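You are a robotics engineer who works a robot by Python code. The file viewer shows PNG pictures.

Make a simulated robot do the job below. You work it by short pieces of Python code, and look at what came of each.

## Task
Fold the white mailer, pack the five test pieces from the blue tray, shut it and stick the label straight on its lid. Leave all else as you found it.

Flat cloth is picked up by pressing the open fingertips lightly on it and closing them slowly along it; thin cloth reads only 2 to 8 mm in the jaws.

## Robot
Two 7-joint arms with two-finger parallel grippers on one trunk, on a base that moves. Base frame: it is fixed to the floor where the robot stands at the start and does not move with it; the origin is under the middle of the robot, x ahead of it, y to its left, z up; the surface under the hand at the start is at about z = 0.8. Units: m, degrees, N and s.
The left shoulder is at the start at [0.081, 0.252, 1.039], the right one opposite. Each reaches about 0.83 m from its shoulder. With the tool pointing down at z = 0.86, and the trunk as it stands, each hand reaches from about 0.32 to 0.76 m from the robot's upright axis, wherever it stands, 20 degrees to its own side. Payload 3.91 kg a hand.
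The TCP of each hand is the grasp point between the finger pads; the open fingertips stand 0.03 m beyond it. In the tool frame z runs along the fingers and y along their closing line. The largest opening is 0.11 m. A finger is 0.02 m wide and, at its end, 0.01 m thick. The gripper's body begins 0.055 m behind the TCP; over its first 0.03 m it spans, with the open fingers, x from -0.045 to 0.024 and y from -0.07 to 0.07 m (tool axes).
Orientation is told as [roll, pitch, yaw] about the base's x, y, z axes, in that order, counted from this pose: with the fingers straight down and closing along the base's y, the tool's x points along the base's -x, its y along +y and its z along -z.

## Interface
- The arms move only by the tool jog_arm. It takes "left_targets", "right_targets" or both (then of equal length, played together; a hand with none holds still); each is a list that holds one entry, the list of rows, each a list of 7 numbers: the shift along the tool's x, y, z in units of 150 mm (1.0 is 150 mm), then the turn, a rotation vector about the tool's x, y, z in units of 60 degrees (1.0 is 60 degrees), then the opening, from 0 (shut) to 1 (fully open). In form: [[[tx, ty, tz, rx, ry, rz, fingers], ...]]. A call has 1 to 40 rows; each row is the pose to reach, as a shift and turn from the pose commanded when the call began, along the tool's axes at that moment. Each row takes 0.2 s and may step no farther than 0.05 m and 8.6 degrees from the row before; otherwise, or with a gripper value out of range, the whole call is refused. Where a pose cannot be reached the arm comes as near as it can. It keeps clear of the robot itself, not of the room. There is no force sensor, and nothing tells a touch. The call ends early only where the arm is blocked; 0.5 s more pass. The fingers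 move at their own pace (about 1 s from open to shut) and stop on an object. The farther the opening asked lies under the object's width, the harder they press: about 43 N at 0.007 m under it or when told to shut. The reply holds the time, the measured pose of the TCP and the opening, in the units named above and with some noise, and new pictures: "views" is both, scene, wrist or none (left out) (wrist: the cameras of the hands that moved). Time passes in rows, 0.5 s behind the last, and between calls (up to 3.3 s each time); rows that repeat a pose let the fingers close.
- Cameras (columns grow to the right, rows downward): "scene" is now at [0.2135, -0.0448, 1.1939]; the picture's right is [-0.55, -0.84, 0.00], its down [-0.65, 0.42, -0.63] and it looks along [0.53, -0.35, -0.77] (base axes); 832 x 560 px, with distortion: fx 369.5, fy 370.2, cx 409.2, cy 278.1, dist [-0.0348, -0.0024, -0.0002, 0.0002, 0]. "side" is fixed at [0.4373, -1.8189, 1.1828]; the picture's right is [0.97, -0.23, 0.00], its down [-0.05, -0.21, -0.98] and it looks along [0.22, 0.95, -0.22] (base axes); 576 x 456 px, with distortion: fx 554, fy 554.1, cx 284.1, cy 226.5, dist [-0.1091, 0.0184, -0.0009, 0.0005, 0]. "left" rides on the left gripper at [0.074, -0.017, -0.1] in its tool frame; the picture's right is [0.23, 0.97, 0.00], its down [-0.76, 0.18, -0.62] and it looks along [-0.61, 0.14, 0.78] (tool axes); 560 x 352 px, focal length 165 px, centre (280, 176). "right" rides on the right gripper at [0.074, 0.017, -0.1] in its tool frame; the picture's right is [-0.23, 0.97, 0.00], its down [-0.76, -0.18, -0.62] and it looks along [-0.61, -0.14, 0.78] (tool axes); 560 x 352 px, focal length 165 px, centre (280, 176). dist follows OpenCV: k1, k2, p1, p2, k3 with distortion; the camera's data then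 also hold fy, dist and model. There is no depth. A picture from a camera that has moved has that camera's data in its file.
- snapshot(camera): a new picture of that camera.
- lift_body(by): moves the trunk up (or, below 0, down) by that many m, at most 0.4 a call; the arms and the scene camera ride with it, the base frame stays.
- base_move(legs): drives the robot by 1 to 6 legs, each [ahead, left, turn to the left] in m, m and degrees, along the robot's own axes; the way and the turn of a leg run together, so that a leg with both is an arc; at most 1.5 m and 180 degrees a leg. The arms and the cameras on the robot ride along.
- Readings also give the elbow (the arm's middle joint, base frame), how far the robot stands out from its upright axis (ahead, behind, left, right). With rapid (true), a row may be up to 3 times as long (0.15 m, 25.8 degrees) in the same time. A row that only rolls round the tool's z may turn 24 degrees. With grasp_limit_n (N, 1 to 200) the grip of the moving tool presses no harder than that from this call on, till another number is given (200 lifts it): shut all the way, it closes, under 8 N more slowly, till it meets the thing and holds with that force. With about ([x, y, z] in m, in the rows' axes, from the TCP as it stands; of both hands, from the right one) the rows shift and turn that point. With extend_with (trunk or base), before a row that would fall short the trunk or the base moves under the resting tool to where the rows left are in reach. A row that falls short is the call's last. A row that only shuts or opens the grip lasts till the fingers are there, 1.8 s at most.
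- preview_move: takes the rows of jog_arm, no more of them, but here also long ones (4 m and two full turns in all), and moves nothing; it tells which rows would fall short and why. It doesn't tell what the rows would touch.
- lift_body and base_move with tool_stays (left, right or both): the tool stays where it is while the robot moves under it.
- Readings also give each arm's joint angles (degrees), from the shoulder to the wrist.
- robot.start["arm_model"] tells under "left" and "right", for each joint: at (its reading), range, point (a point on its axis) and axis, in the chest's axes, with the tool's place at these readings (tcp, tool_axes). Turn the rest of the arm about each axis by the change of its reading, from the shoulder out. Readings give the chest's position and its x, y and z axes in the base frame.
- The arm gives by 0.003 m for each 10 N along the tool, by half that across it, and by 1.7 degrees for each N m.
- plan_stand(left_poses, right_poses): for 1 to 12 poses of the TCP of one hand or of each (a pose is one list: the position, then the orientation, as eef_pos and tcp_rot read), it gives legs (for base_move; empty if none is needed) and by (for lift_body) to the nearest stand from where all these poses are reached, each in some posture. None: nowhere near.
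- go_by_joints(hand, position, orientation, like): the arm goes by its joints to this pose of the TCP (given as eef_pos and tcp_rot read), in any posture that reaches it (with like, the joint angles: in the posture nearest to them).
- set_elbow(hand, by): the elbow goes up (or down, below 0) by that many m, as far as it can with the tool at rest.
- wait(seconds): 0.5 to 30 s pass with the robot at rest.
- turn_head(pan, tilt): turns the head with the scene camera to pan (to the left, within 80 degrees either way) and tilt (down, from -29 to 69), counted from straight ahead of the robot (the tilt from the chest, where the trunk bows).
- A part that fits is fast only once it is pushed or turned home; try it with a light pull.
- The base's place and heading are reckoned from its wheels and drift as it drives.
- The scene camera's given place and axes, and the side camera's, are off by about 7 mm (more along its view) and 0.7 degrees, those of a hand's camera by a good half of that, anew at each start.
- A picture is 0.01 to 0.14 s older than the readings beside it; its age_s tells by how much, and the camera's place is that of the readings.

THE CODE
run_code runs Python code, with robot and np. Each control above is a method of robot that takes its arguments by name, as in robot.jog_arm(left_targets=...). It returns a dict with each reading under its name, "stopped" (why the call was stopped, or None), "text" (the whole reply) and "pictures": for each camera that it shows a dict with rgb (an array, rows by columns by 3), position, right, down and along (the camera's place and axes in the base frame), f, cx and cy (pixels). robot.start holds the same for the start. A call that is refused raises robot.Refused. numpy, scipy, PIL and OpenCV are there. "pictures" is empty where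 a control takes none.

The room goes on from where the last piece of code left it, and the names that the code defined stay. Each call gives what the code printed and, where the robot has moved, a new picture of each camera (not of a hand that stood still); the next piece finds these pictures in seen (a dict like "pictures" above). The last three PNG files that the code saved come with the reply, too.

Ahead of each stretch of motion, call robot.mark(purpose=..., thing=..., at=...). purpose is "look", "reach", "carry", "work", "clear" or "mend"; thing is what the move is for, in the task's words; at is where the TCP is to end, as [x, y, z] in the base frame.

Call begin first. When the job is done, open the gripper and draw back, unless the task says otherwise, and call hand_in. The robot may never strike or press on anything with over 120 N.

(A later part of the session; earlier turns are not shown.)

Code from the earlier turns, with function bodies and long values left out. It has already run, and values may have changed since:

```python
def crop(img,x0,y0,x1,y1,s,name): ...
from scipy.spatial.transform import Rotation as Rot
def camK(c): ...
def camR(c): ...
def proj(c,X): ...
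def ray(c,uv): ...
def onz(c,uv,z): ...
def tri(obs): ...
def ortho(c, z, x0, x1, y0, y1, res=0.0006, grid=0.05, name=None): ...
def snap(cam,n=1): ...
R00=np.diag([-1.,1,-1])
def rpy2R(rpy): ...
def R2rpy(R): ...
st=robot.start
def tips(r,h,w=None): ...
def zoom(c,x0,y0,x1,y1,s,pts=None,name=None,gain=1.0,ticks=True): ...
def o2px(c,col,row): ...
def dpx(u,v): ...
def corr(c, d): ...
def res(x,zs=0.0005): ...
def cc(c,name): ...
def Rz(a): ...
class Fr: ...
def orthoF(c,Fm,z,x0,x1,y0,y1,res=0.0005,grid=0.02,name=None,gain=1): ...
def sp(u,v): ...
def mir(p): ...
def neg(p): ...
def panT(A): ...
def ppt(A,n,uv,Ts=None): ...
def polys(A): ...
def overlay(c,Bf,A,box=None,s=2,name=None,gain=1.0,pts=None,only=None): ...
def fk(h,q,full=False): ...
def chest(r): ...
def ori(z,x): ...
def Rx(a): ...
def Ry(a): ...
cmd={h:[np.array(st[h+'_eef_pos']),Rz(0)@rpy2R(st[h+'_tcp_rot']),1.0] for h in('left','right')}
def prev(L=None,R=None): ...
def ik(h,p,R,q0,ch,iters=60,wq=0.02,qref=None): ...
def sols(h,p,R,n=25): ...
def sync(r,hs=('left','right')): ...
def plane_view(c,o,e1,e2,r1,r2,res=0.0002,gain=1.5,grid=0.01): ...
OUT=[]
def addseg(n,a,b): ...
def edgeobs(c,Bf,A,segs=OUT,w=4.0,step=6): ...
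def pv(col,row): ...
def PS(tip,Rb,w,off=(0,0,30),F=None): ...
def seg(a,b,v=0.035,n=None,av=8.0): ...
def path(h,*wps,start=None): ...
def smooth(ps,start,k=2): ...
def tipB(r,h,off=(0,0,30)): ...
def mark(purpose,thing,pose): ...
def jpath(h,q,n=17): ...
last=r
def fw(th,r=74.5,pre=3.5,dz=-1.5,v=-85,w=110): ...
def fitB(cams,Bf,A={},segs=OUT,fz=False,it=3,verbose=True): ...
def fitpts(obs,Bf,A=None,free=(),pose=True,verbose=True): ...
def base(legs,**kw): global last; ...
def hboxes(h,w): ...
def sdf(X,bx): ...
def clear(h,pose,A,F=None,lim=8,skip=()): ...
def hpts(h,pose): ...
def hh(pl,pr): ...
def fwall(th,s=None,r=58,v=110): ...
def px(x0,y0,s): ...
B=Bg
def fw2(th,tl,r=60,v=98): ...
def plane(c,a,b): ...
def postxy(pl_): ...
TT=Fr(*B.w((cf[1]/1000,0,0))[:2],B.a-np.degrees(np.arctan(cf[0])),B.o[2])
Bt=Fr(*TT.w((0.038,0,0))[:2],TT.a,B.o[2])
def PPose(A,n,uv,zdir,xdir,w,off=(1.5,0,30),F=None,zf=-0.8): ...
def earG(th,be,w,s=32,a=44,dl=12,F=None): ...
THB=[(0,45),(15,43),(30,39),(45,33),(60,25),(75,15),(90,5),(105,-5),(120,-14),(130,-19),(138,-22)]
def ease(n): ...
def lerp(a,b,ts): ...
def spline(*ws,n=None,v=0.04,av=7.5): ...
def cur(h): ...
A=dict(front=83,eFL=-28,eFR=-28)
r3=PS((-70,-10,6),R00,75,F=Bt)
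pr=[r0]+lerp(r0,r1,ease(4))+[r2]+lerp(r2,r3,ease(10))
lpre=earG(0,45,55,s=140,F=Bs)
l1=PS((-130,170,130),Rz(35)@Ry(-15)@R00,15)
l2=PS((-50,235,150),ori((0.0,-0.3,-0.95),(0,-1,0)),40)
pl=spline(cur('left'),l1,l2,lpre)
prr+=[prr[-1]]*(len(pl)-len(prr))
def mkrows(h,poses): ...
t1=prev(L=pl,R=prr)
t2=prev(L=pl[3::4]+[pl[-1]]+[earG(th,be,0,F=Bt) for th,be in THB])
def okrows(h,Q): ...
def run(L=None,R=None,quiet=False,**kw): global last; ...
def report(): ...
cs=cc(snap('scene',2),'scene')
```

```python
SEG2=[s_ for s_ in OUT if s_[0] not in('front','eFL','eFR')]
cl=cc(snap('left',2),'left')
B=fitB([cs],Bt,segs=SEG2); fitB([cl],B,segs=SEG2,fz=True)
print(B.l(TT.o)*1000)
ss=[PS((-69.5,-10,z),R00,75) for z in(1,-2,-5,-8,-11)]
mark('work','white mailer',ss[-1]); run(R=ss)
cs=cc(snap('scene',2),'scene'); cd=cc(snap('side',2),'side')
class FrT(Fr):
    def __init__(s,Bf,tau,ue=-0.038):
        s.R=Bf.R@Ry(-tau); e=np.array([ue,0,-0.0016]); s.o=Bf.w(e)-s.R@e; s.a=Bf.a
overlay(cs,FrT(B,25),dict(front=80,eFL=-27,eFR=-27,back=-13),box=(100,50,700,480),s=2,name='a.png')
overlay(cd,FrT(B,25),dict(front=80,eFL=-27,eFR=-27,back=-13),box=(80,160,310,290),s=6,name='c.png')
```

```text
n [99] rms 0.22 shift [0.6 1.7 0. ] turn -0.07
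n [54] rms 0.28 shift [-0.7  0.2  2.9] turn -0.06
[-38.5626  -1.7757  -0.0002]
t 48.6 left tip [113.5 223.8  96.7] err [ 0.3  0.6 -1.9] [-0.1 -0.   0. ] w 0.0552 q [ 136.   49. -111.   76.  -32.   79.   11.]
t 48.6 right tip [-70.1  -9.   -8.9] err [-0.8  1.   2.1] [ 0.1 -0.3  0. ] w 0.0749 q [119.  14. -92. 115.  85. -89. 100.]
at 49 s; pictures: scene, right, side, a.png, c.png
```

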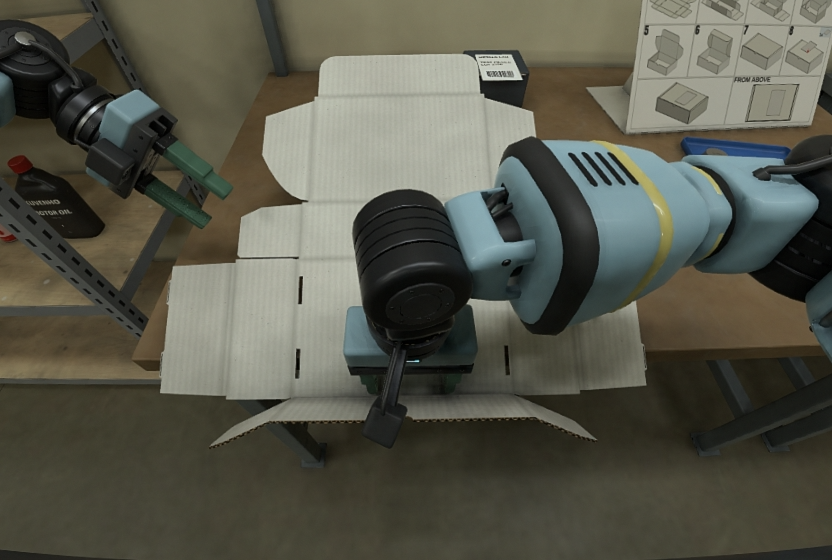

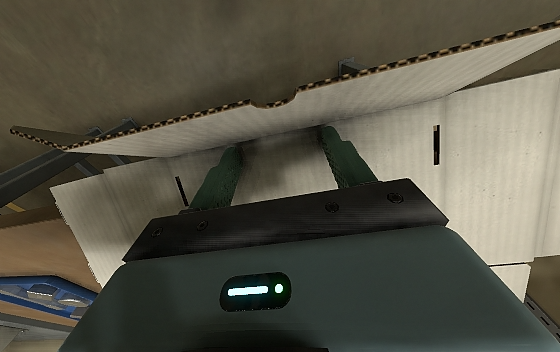

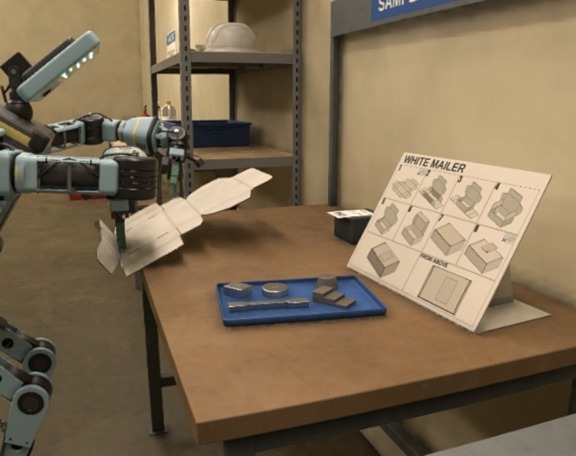

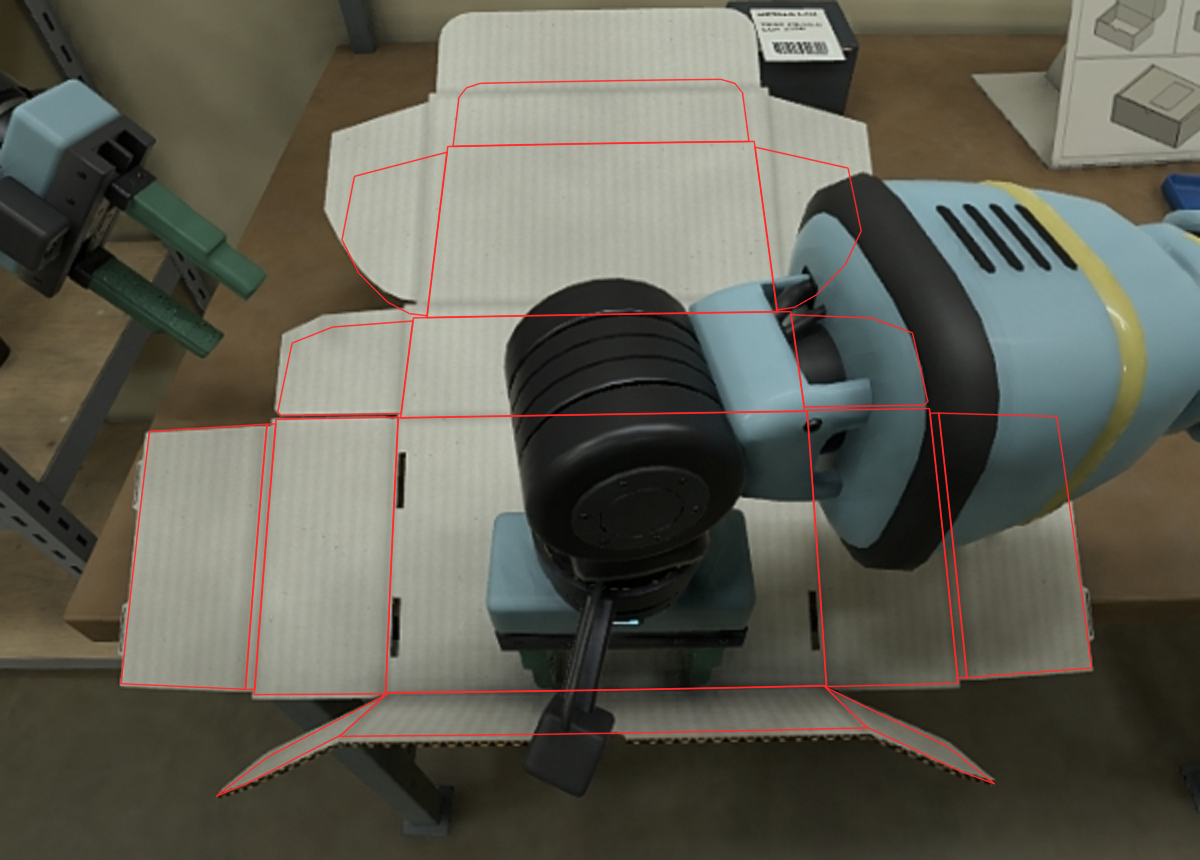

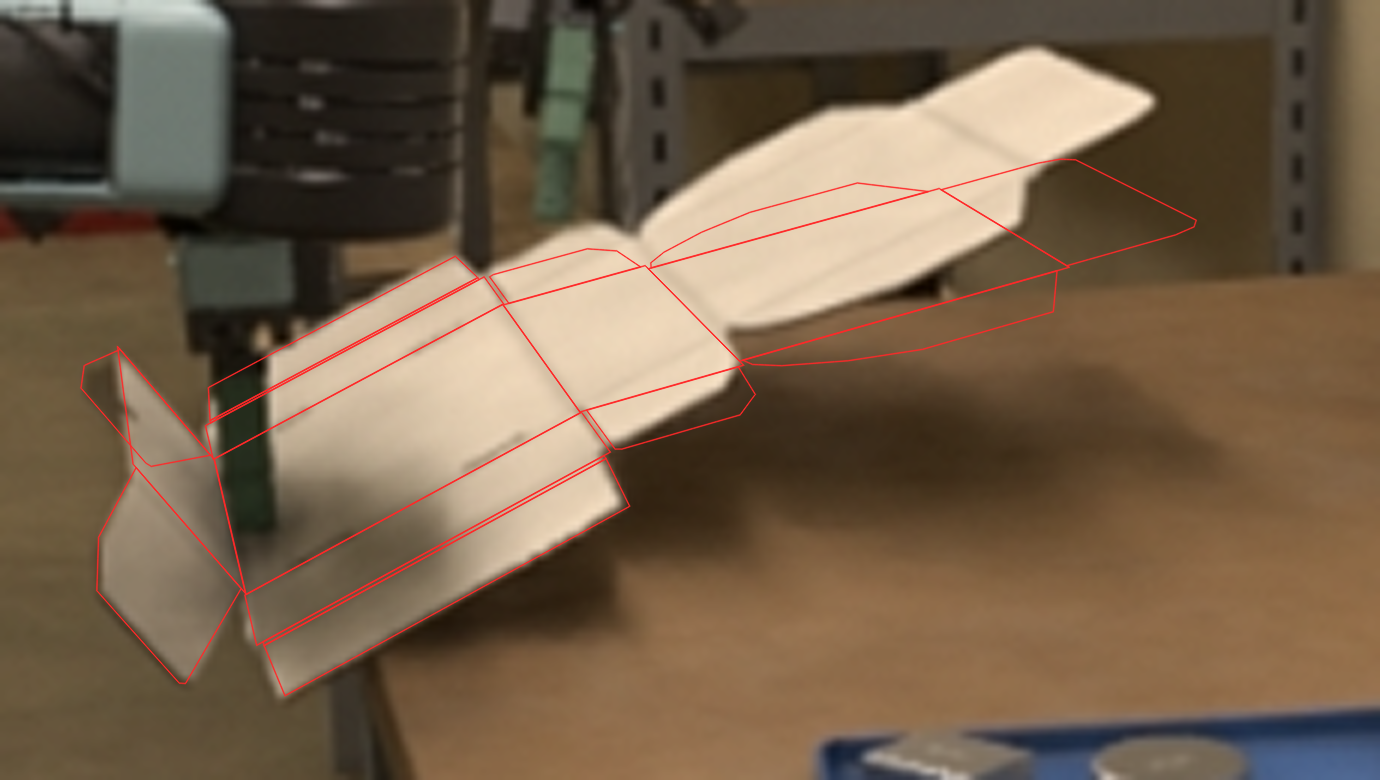

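```python
Bs=Fr(*B.w((-0.010,0,0))[:2],B.a,B.o[2]); Bm=Fr(*B.w((-0.005,0,0))[:2],B.a,B.o[2])
l1=earG(0,45,55,s=86,F=Bs)
print(clear('left',l1,dict(front=80),F=FrT(B,25),lim=12))
pl=lerp(cur('left'),l1,ease(4))
l2=earG(0,45,50,s=52,F=B)
pl+= [l1,l1]+lerp(l1,earG(0,45,55,s=70,F=Bm),[.33,.67,1])+lerp(earG(0,45,55,s=70,F=Bm),l2,[.25,.5,.75,1])
hold=PS((12,-10,-5),R00,75)
pr=[cur('right')]*4+[PS((-69.5,-10,-6),R00,75),PS((-69,-10,0),R00,75),PS((-62,-10,10),R00,75),PS((-35,-10,22),R00,75),PS((-5,-10,26),R00,75),PS((10,-10,20),R00,75),PS((12,-10,11),R00,75),PS((12,-10,3),R00,75),hold]
print(len(pl),len(pr),prev(L=pl,R=pr))
mark('reach','white mailer left back ear',l2); run(L=pl,R=pr)
cs=cc(snap('scene',2),'scene'); cl=cc(snap('left',2),'left')
A=dict(front=80,eFL=-27,eFR=-27,eBL=30)
overlay(cs,B,A,box=(100,100,500,440),s=3,name='a.png'); overlay(cl,B,A,box=(100,0,460,240),s=3,name='b.png')
```

```text
{'eBL/tip+': 2.0}
13 13 every row is in reach
t 51.7 left tip [124.6 162.   35.1] err [ 0.6 -0.5 -1.3] [-0.1  0.1 -0. ] w 0.0508 q [ 129.   42. -110.   75.  -33.   70.   11.]
t 51.7 right tip [ 12.4 -10.    1.4] err [0.2 0.  6.4] [-0.  -0.3 -0.1] w 0.0749 q [120.  14. -90. 100.  86. -90.  86.]
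at 52 s; pictures: scene, right, left, side, a.png, b.png
```

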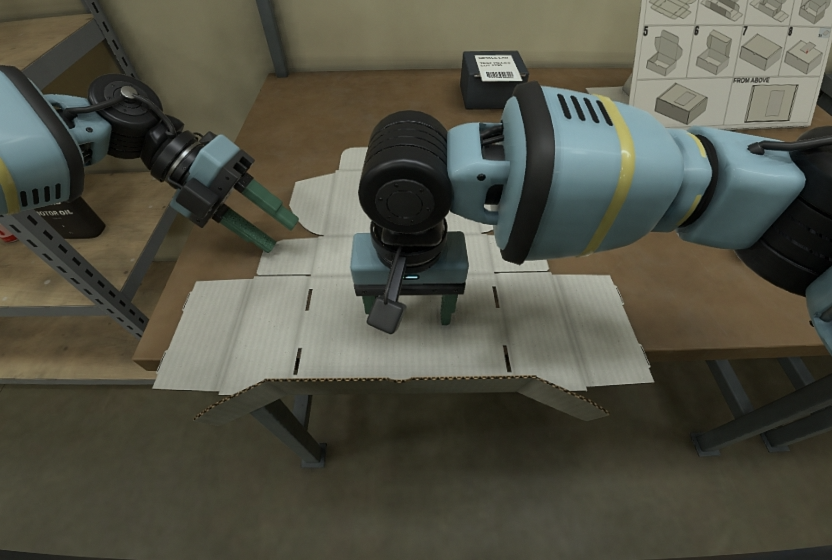

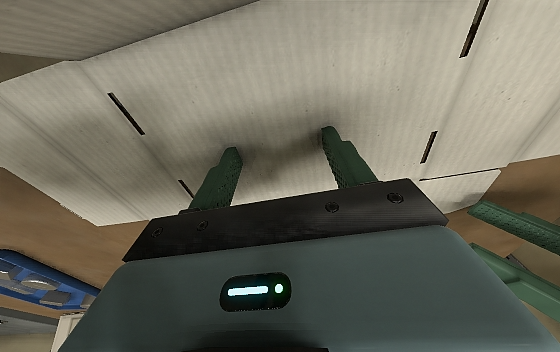

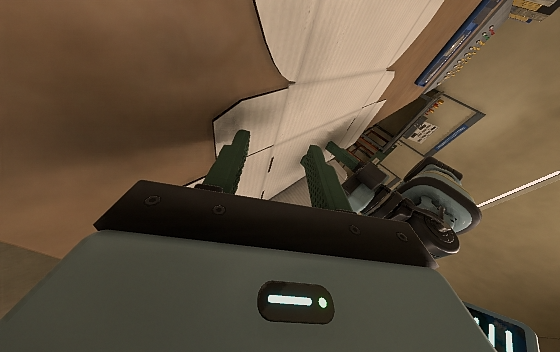

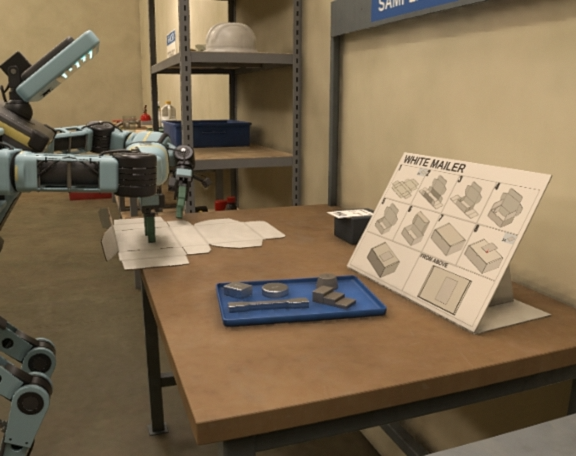

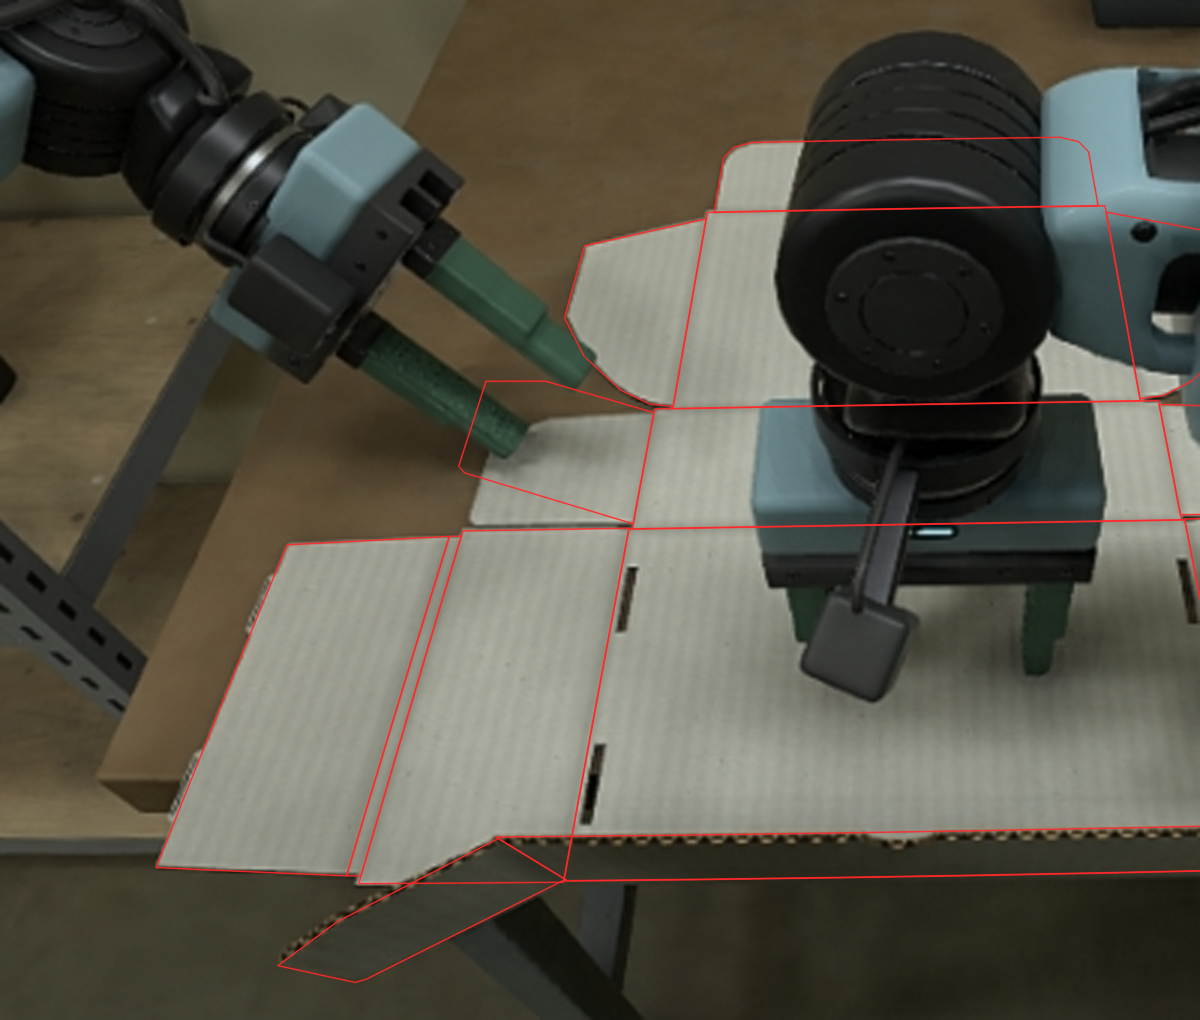

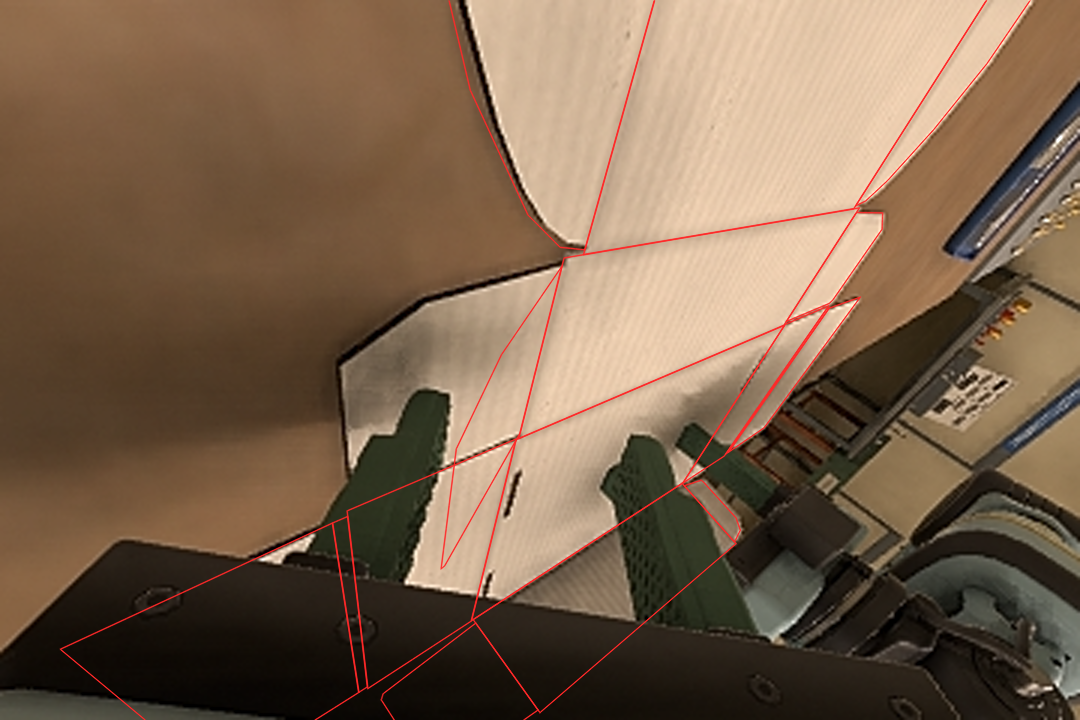

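```python
Re=B.R.T@earG(0,45,50)[1]
print(Re)
sg=1 if Re[2,1]<0 else -1   # side of the lower finger
def low(u,v_,z,w): return PS((u,v_,z),Re,w,off=(1.5,sg*w/2,30))
out_=low(118,222,66,88); lin=low(111,170,20,88)
print(clear('left',out_,dict(front=80),F=FrT(B,25),lim=15),clear('left',lin,dict(front=80),F=FrT(B,25),lim=15))
for t in(.25,.5,.75): print(clear('left',lerp(out_,lin,[t])[0],dict(front=80),F=FrT(B,25),lim=15))
pl=lerp(cur('left'),out_,ease(4))+[out_]*6+lerp(out_,lin,ease(5))
r0=PS((12,-10,6),R00,75); r1=PS((-69.5,-10,6),R00,75)
pr=[r0]+lerp(r0,r1,ease(4))+ss
print(prev(L=pl,R=pr+[pr[-1]]*5),hh(lin,r0))
mark('mend','white mailer left back ear',lin); run(L=pl,R=pr)
cs=cc(snap('scene',2),'scene'); cl=cc(snap('left',2),'left')
A=dict(front=80,eFL=-27,eFR=-27)
overlay(cs,FrT(B,25),A,box=(100,100,500,440),s=3,name='a.png'); overlay(cl,FrT(B,25),A,box=(100,0,460,240),s=3,name='b.png')
```

```text
[[ 0.9781 -0.     -0.2079]
 [-0.147  -0.7071 -0.6917]
 [-0.147   0.7071 -0.6917]]
{} {'back/tip+': 6.1, 'eBL/fin-': 11.8, 'table/tip-': 13.1}
{'eBL/tip-': 12.9}
{'eBL/tip-': 12.5, 'eBL/fin-': 14.7}
{'eBL/tip-': 14.8, 'eBL/fin-': 12.2}
every row is in reach 82.9
t 55.0 left tip [109.6 138.7  49.5] err [ 0.1 -0.4 -1.8] [-0.1 -0.   0.1] w 0.0879 q [ 132.   43. -111.   81.  -33.   66.   15.]
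t 55.0 right tip [-69.1  -6.9 -10.2] err [0.3 3.1 0.8] [ 0.1 -0.2 -0.1] w 0.0746 q [118.  14. -92. 115.  84. -89. 100.]
at 55 s; pictures: scene, right, left, side, a.png, b.png
```

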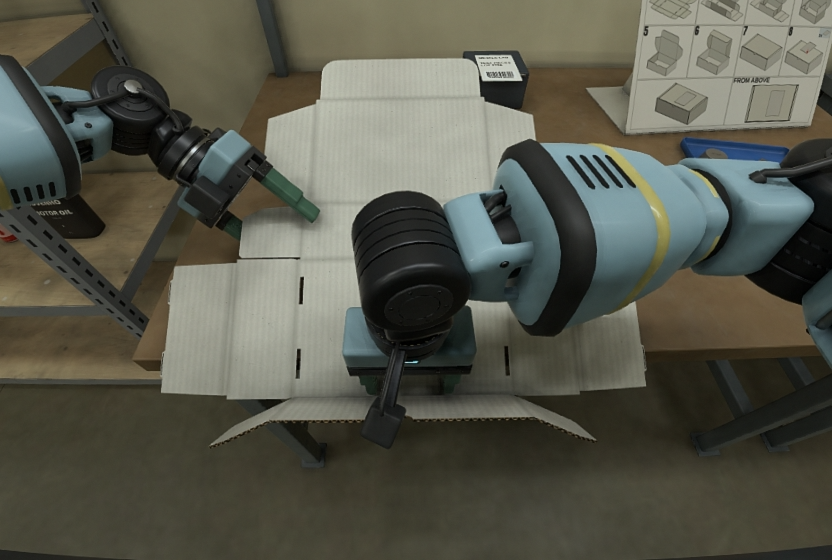

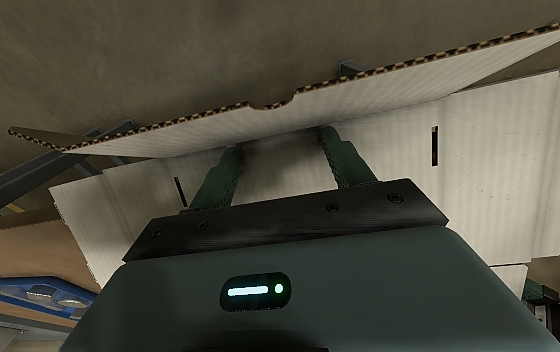

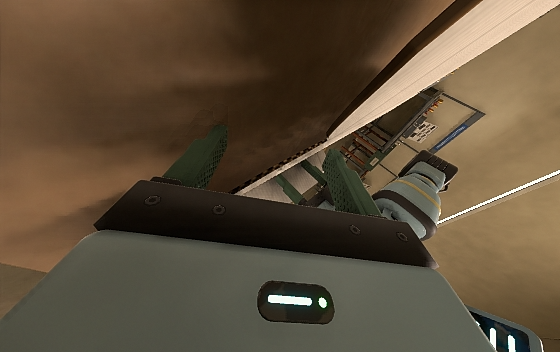

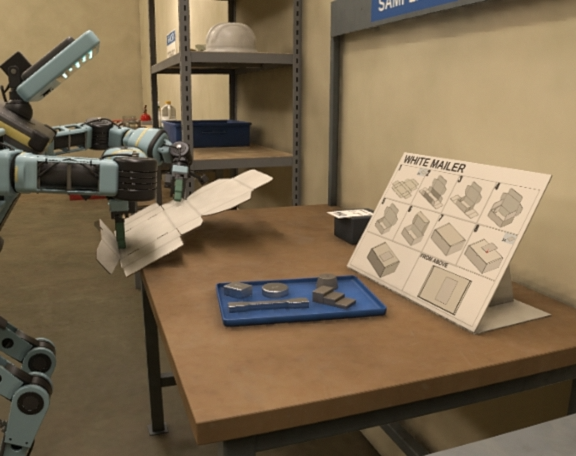

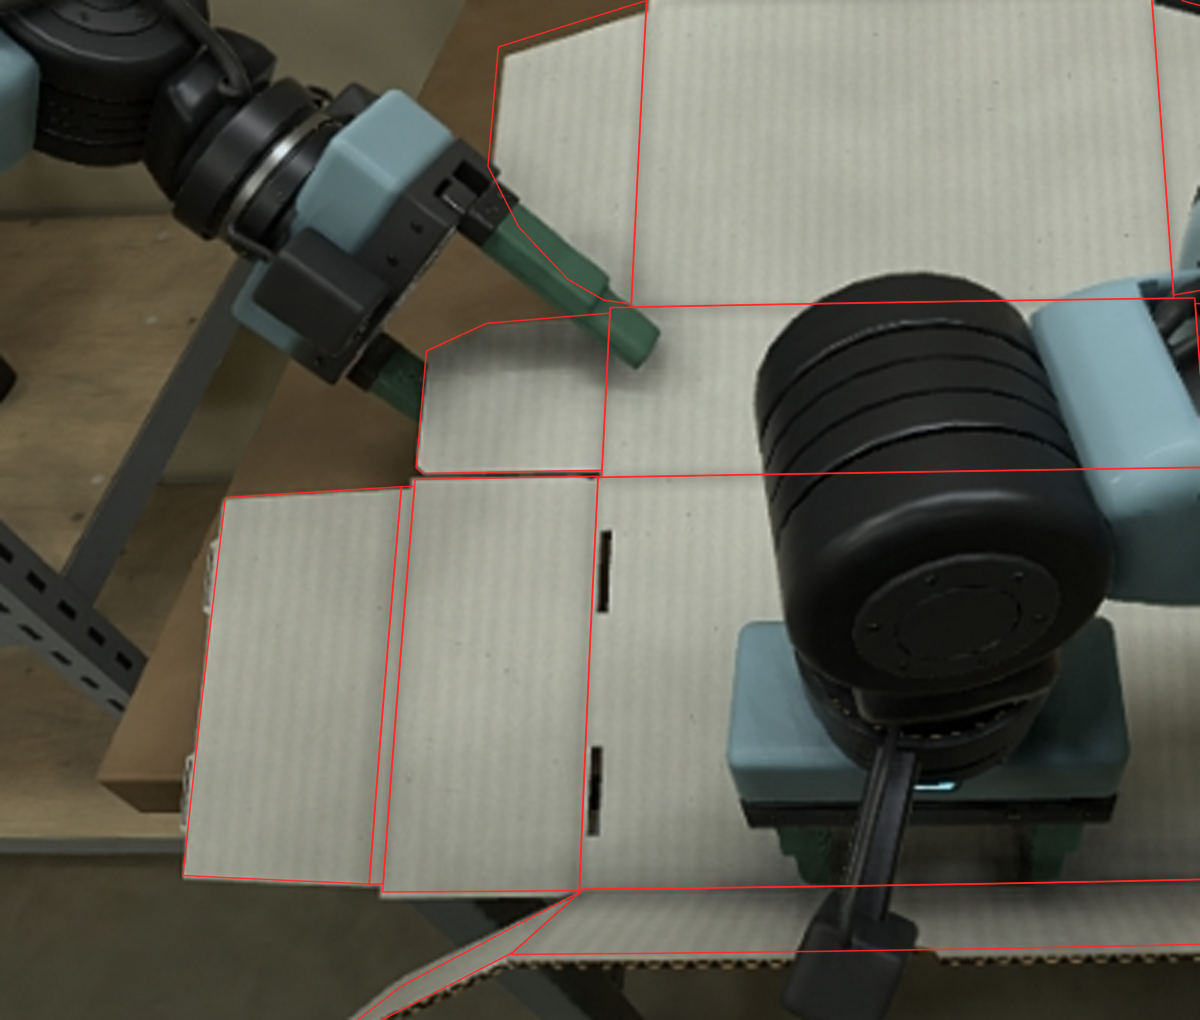

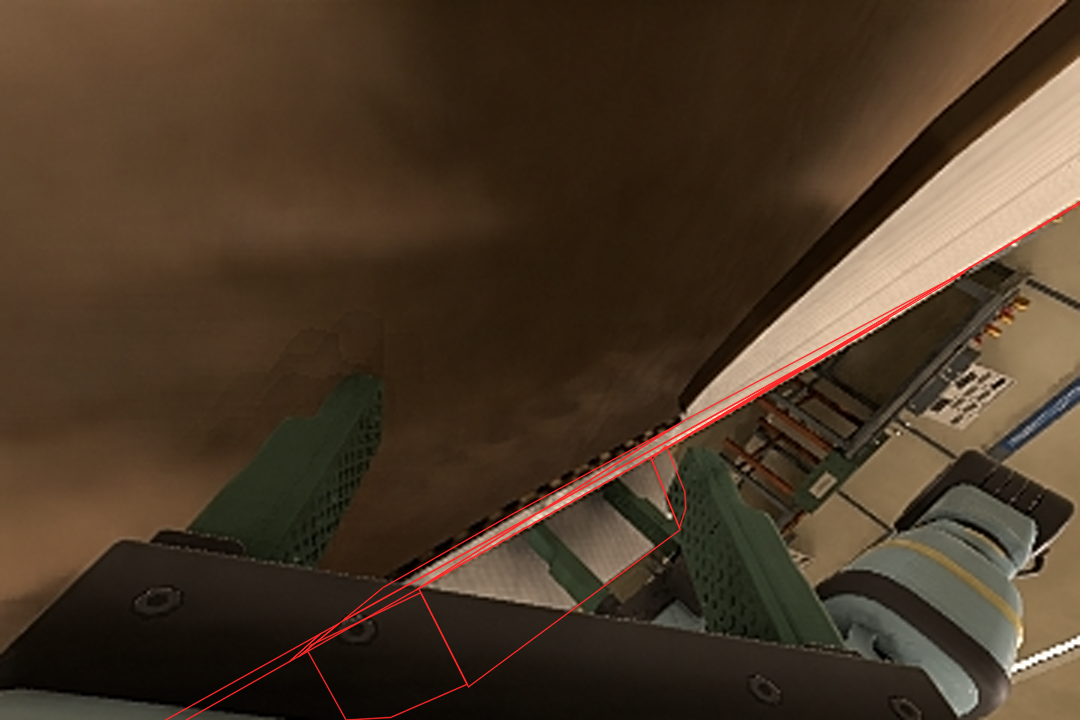

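```python
la=low(116,164,18,88); lb=low(124,158,17,60)
pl=lerp(cur('left'),la,[.5,1])+[la]*4+lerp(la,lb,[.2,.4,.6,.8,1])
pr=[PS((-69.5,-8,-6),R00,75),PS((-67,-8,2),R00,75),PS((-52,-8,14),R00,75),PS((-22,-8,26),R00,75),PS((4,-8,30),R00,75),PS((12,-8,25),R00,75),PS((12,-8,18),R00,75),PS((12,-8,11),R00,75),PS((12,-8,5),R00,75),PS((12,-8,0),R00,75),PS((12,-8,-5),R00,75)]
mark('work','white mailer left back ear',lb); run(L=pl,R=pr)
cs=cc(snap('scene',2),'scene'); cl=cc(snap('left',2),'left')
A=dict(front=80,eFL=-27,eFR=-27,eBL=37)
Bn=fitB([cs],B,segs=[s_ for s_ in SEG2 if s_[0]!='eBL'])
overlay(cs,B,A,box=(100,100,500,440),s=3,name='a.png'); overlay(cl,B,A,box=(100,0,460,240),s=3,name='b.png')
```

```text
t 57.7 left tip [122.7 137.4  37.6] err [ 0.1  0.3 -0.7] [ 0.2 -0.1  0.2] w 0.0597 q [ 130.   40. -110.   77.  -33.   67.   14.]
t 57.7 right tip [13.4 -7.7  1. ] err [1.3 0.3 6. ] [-0.  -0.2 -0.1] w 0.0749 q [120.  13. -90.  99.  87. -90.  86.]
n [71] rms 0.71 shift [ -1.4 -10.1   0. ] turn -1.18
at 58 s; pictures: scene, right, left, side, a.png, b.png
```

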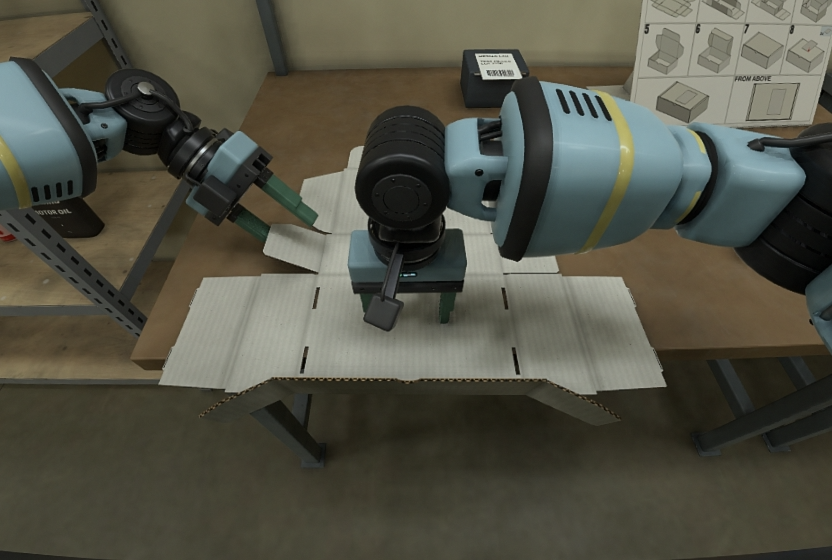

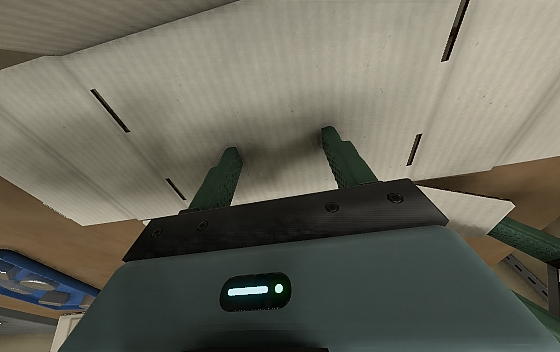

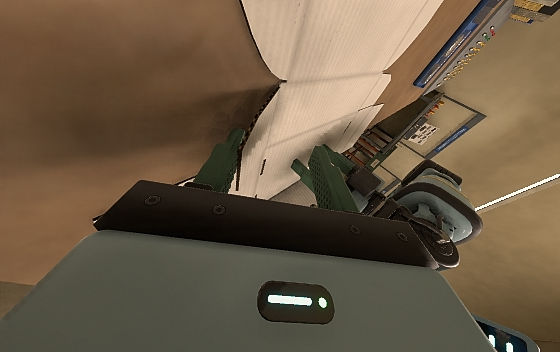

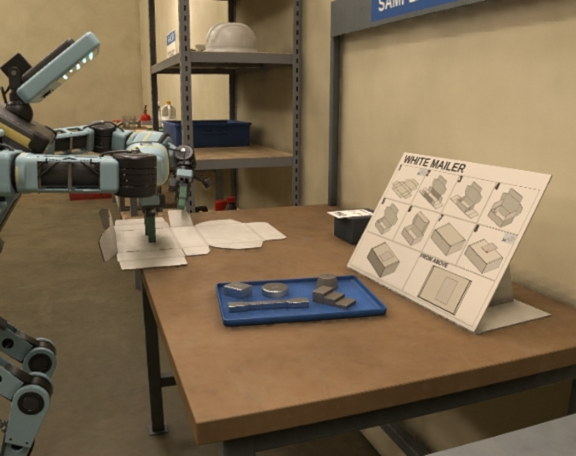

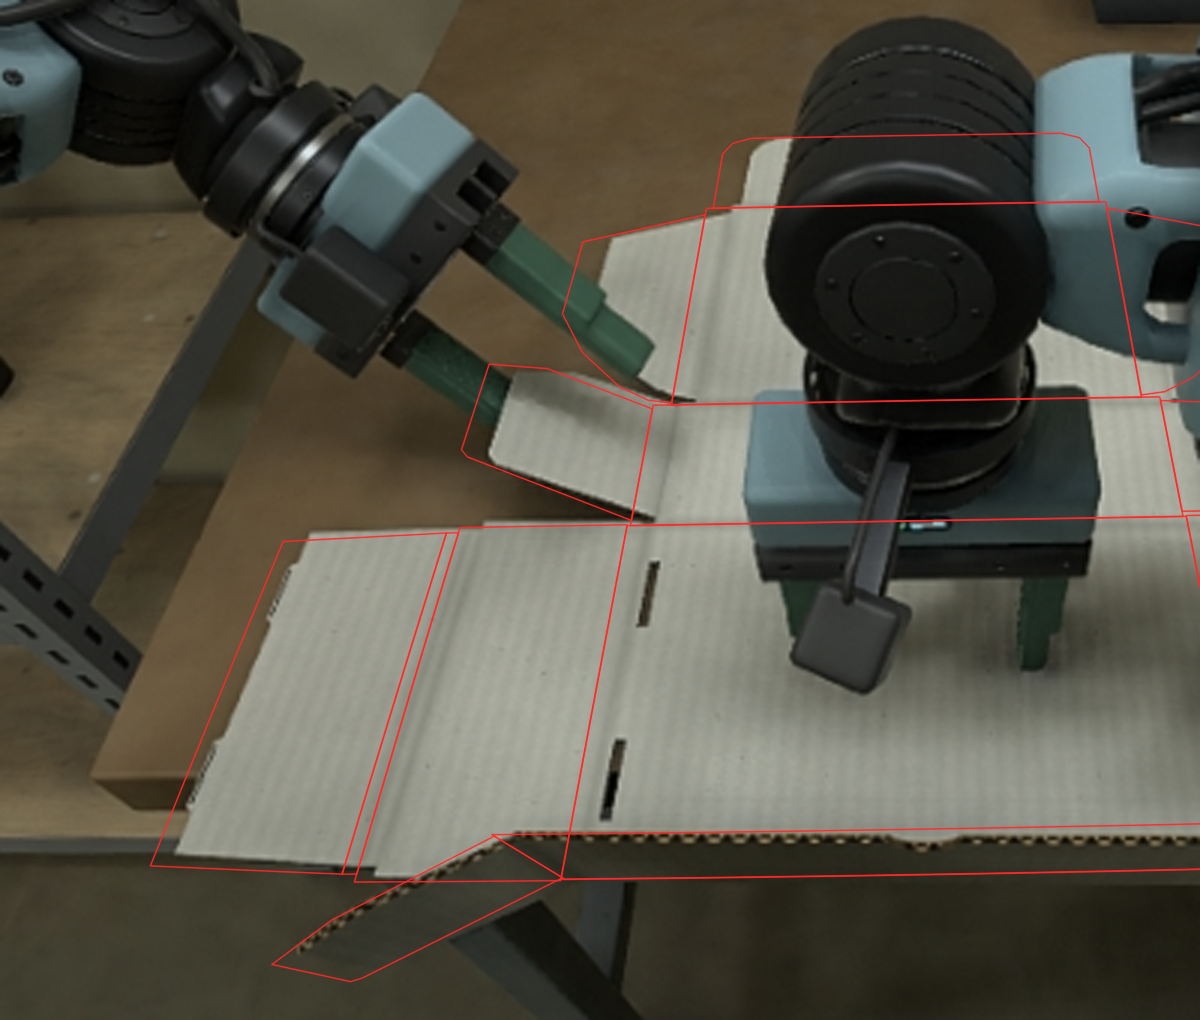

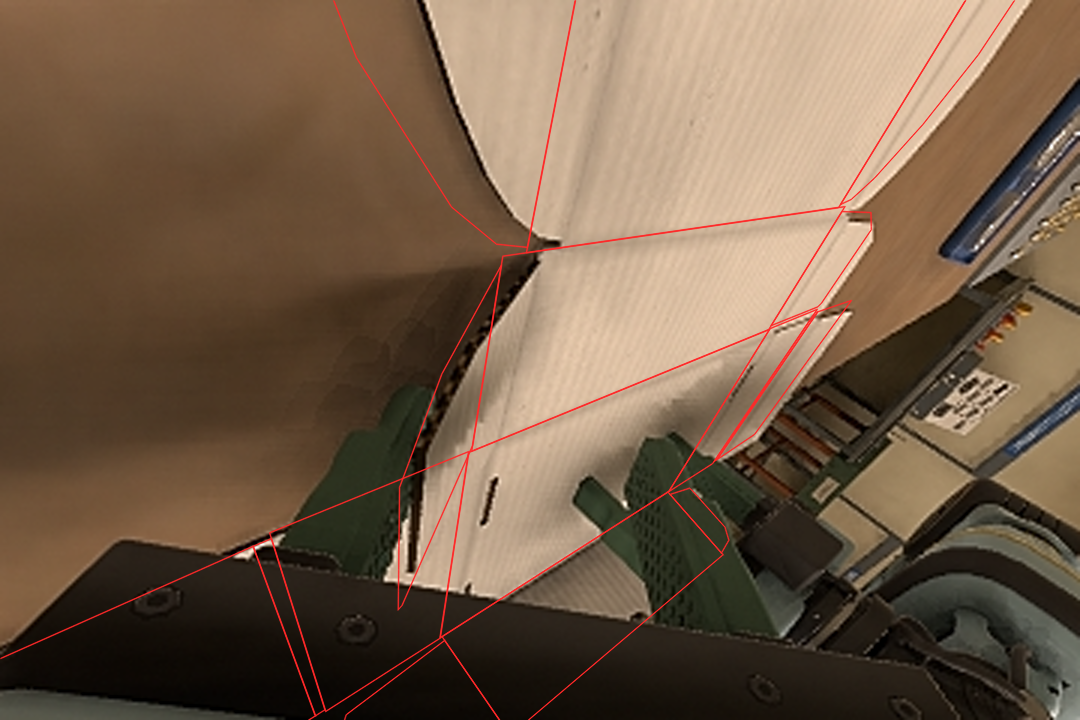

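```python
B=fitB([cs],Bn,segs=[s_ for s_ in SEG2 if s_[0]!='eBL'])
g0=earG(0,45,14,s=31); g1=earG(0,45,0,s=31)
print(clear('left',g0,dict(eBL=45),lim=8))
pl=lerp(cur('left'),g0,[.33,.67,1])+[g1]
mark('reach','white mailer left back ear',g1); run(L=pl); run(L=[g1])
thb=np.array(THB,float)
def eg(th,w=0): return earG(th,np.interp(th,thb[:,0],thb[:,1]),w,s=31)
pl=[eg(t) for t in(2,6,12,19,26,33,40,47,54,60,65,70)]
mark('work','white mailer back wall',pl[-1]); run(L=pl)
cs=cc(snap('scene',2),'scene'); cl=cc(snap('left',2),'left'); cd=cc(snap('side',2),'side')
A=dict(front=80,eFL=-27,eFR=-27,eBL=18,back=70)
overlay(cs,B,A,box=(100,0,700,440),s=2,name='a.png'); overlay(cd,B,A,box=(80,100,310,290),s=5,name='c.png')
```

```text
n [71] rms 0.71 shift [-0.  0.  0.] turn 0.0
{'eBL/tip+': 6.2, 'eBL/fin+': 6.2, 'eBL/tip-': 7.8, 'eBL/fin-': 7.8}
t 59.4 left tip [123.7 147.4  21. ] err [-0.5 -0.3 -0.6] [ 0.1 -0.3  0. ] w 0.0019 q [ 128.   39. -110.   74.  -33.   67.   11.]
t 59.4 right tip [14.7  2.8  1. ] err [1.3 0.4 6. ] [ 0.  -0.2 -0.1] w 0.0749 q [120.  13. -90.  99.  86. -90.  85.]
t 59.9 left tip [124.  147.4  20.8] err [-0.2 -0.2 -0.9] [-0.2 -0.   0.3] w 0.0019 q [ 127.   39. -110.   74.  -33.   67.   11.]
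t 59.9 right tip [14.7  2.7  1. ] err [1.3 0.4 6. ] [-0.1 -0.2 -0.2] w 0.0749 q [120.  13. -90.  99.  86. -90.  85.]
t 62.7 left tip [ 86.5 155.4  42.4] err [-1.   0.5 -0.7] [-0.3  0.3 -0. ] w 0.0023 q [ 97.  62. -80. 102. -29.  37. -64.]
t 62.7 right tip [14.   3.4  0.4] err [0.6 1.1 5.4] [-0.1 -0.2  0.2] w 0.0749 q [120.  13. -90.  99.  86. -89.  85.]
at 63 s; pictures: scene, left, side, a.png, c.png
```

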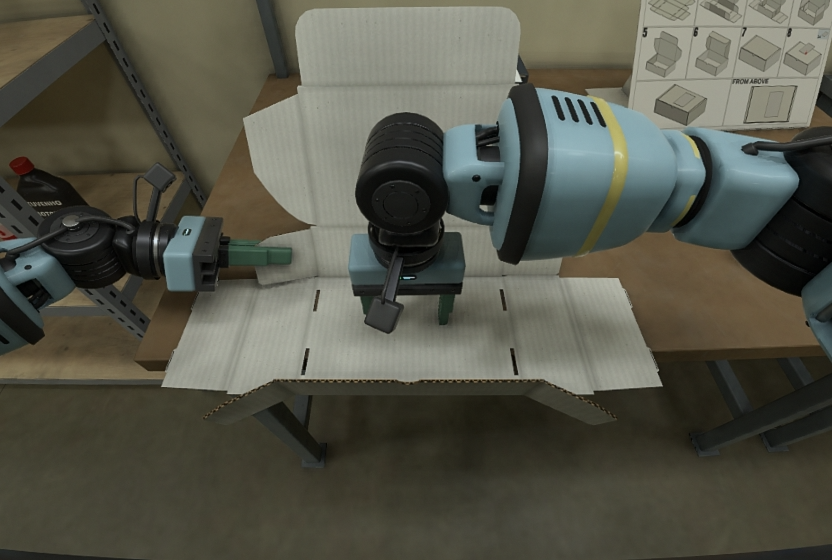

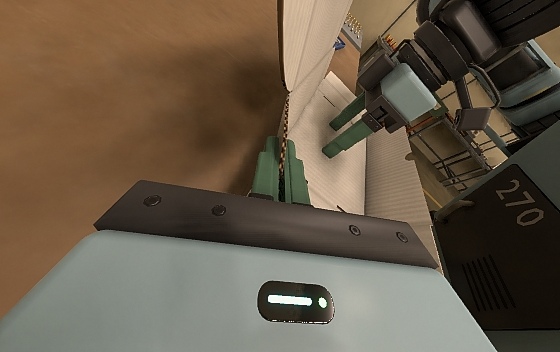

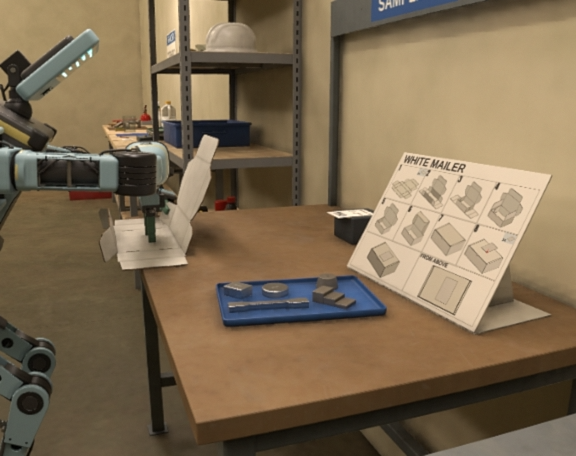

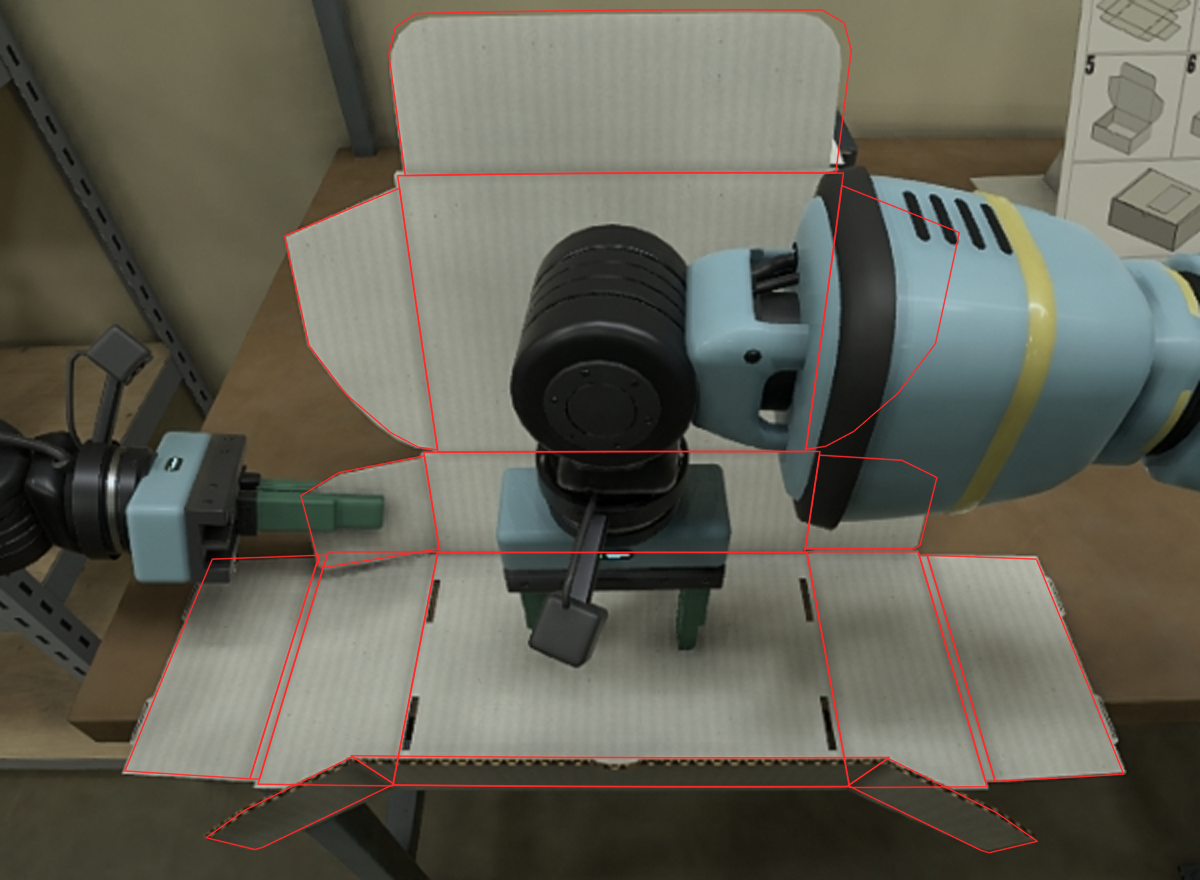

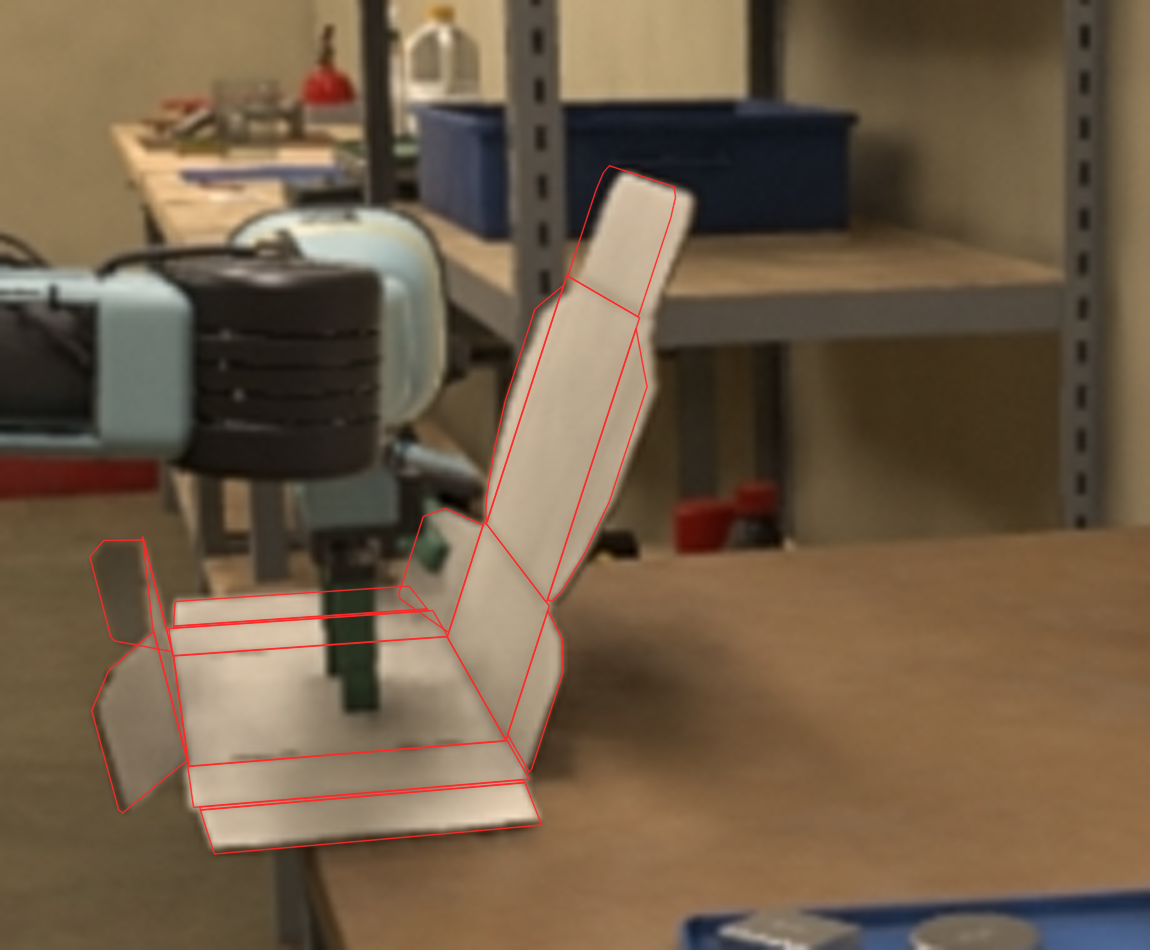

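```python
THB=[(0,45),(15,43),(30,39),(45,33),(60,25),(75,15),(90,5),(105,-3),(120,-10),(130,-15),(140,-19)]; thb=np.array(THB,float)
rout=PS((-5,-285,60),R00,75)
pr=spline(cur('right'),PS((8,-15,35),R00,75),PS((-5,-150,60),R00,75),rout,v=0.045); print(len(pr))
ths=[70,72,75,79,84,89,94,100,106,112,118,124]
pl=[eg(t) for t in ths]
print([ (t,clear('right',pr[min(i,len(pr)-1)],dict(A,back=t),lim=25,skip=('base','oR','iR','sR'))) for i,t in enumerate(ths)])
print(clear('left',eg(140),dict(A,back=140,eBL=-19),lim=20,skip=('eBL',)),clear('right',rout,dict(A,back=140),lim=25))
t1=prev(L=pl+[eg(132),eg(140)],R=pr+[rout]*(14-len(pr))); print(t1)
if t1.startswith('every'):
    mark('work','white mailer back wall',eg(140)); run(L=pl,R=pr)
    cs=cc(snap('scene',1),'scene'); cd=cc(snap('side',2),'side')
    A=dict(front=80,eFL=-27,eFR=-27,eBL=-12,back=124)
    overlay(cs,B,A,s=2,name='a.png'); overlay(cd,B,A,box=(50,100,280,290),s=5,name='c.png')
```

```text
8
[(70, {}), (72, {}), (75, {}), (79, {}), (84, {}), (89, {}), (94, {}), (100, {}), (106, {}), (112, {}), (118, {}), (124, {})]
{'iL/body': 9.3, 'table/body': 10.7} {}
every row is in reach
t 65.5 left tip [ 63.5 156.9  37.5] err [-0.1  1.4 -2.1] [-0.4  0.3 -0.3] w 0.0022 q [  89.   56.  -67.   93.  -34.   60. -121.]
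t 65.5 right tip [  -3.9 -282.8   56.5] err [ 1.1  2.2 -3.5] [-0.1  0.  -0. ] w 0.0749 q [122.  62. -83. 122.  93. -95.  61.]
at 66 s; pictures: scene, right, left, side, a.png, c.png
```

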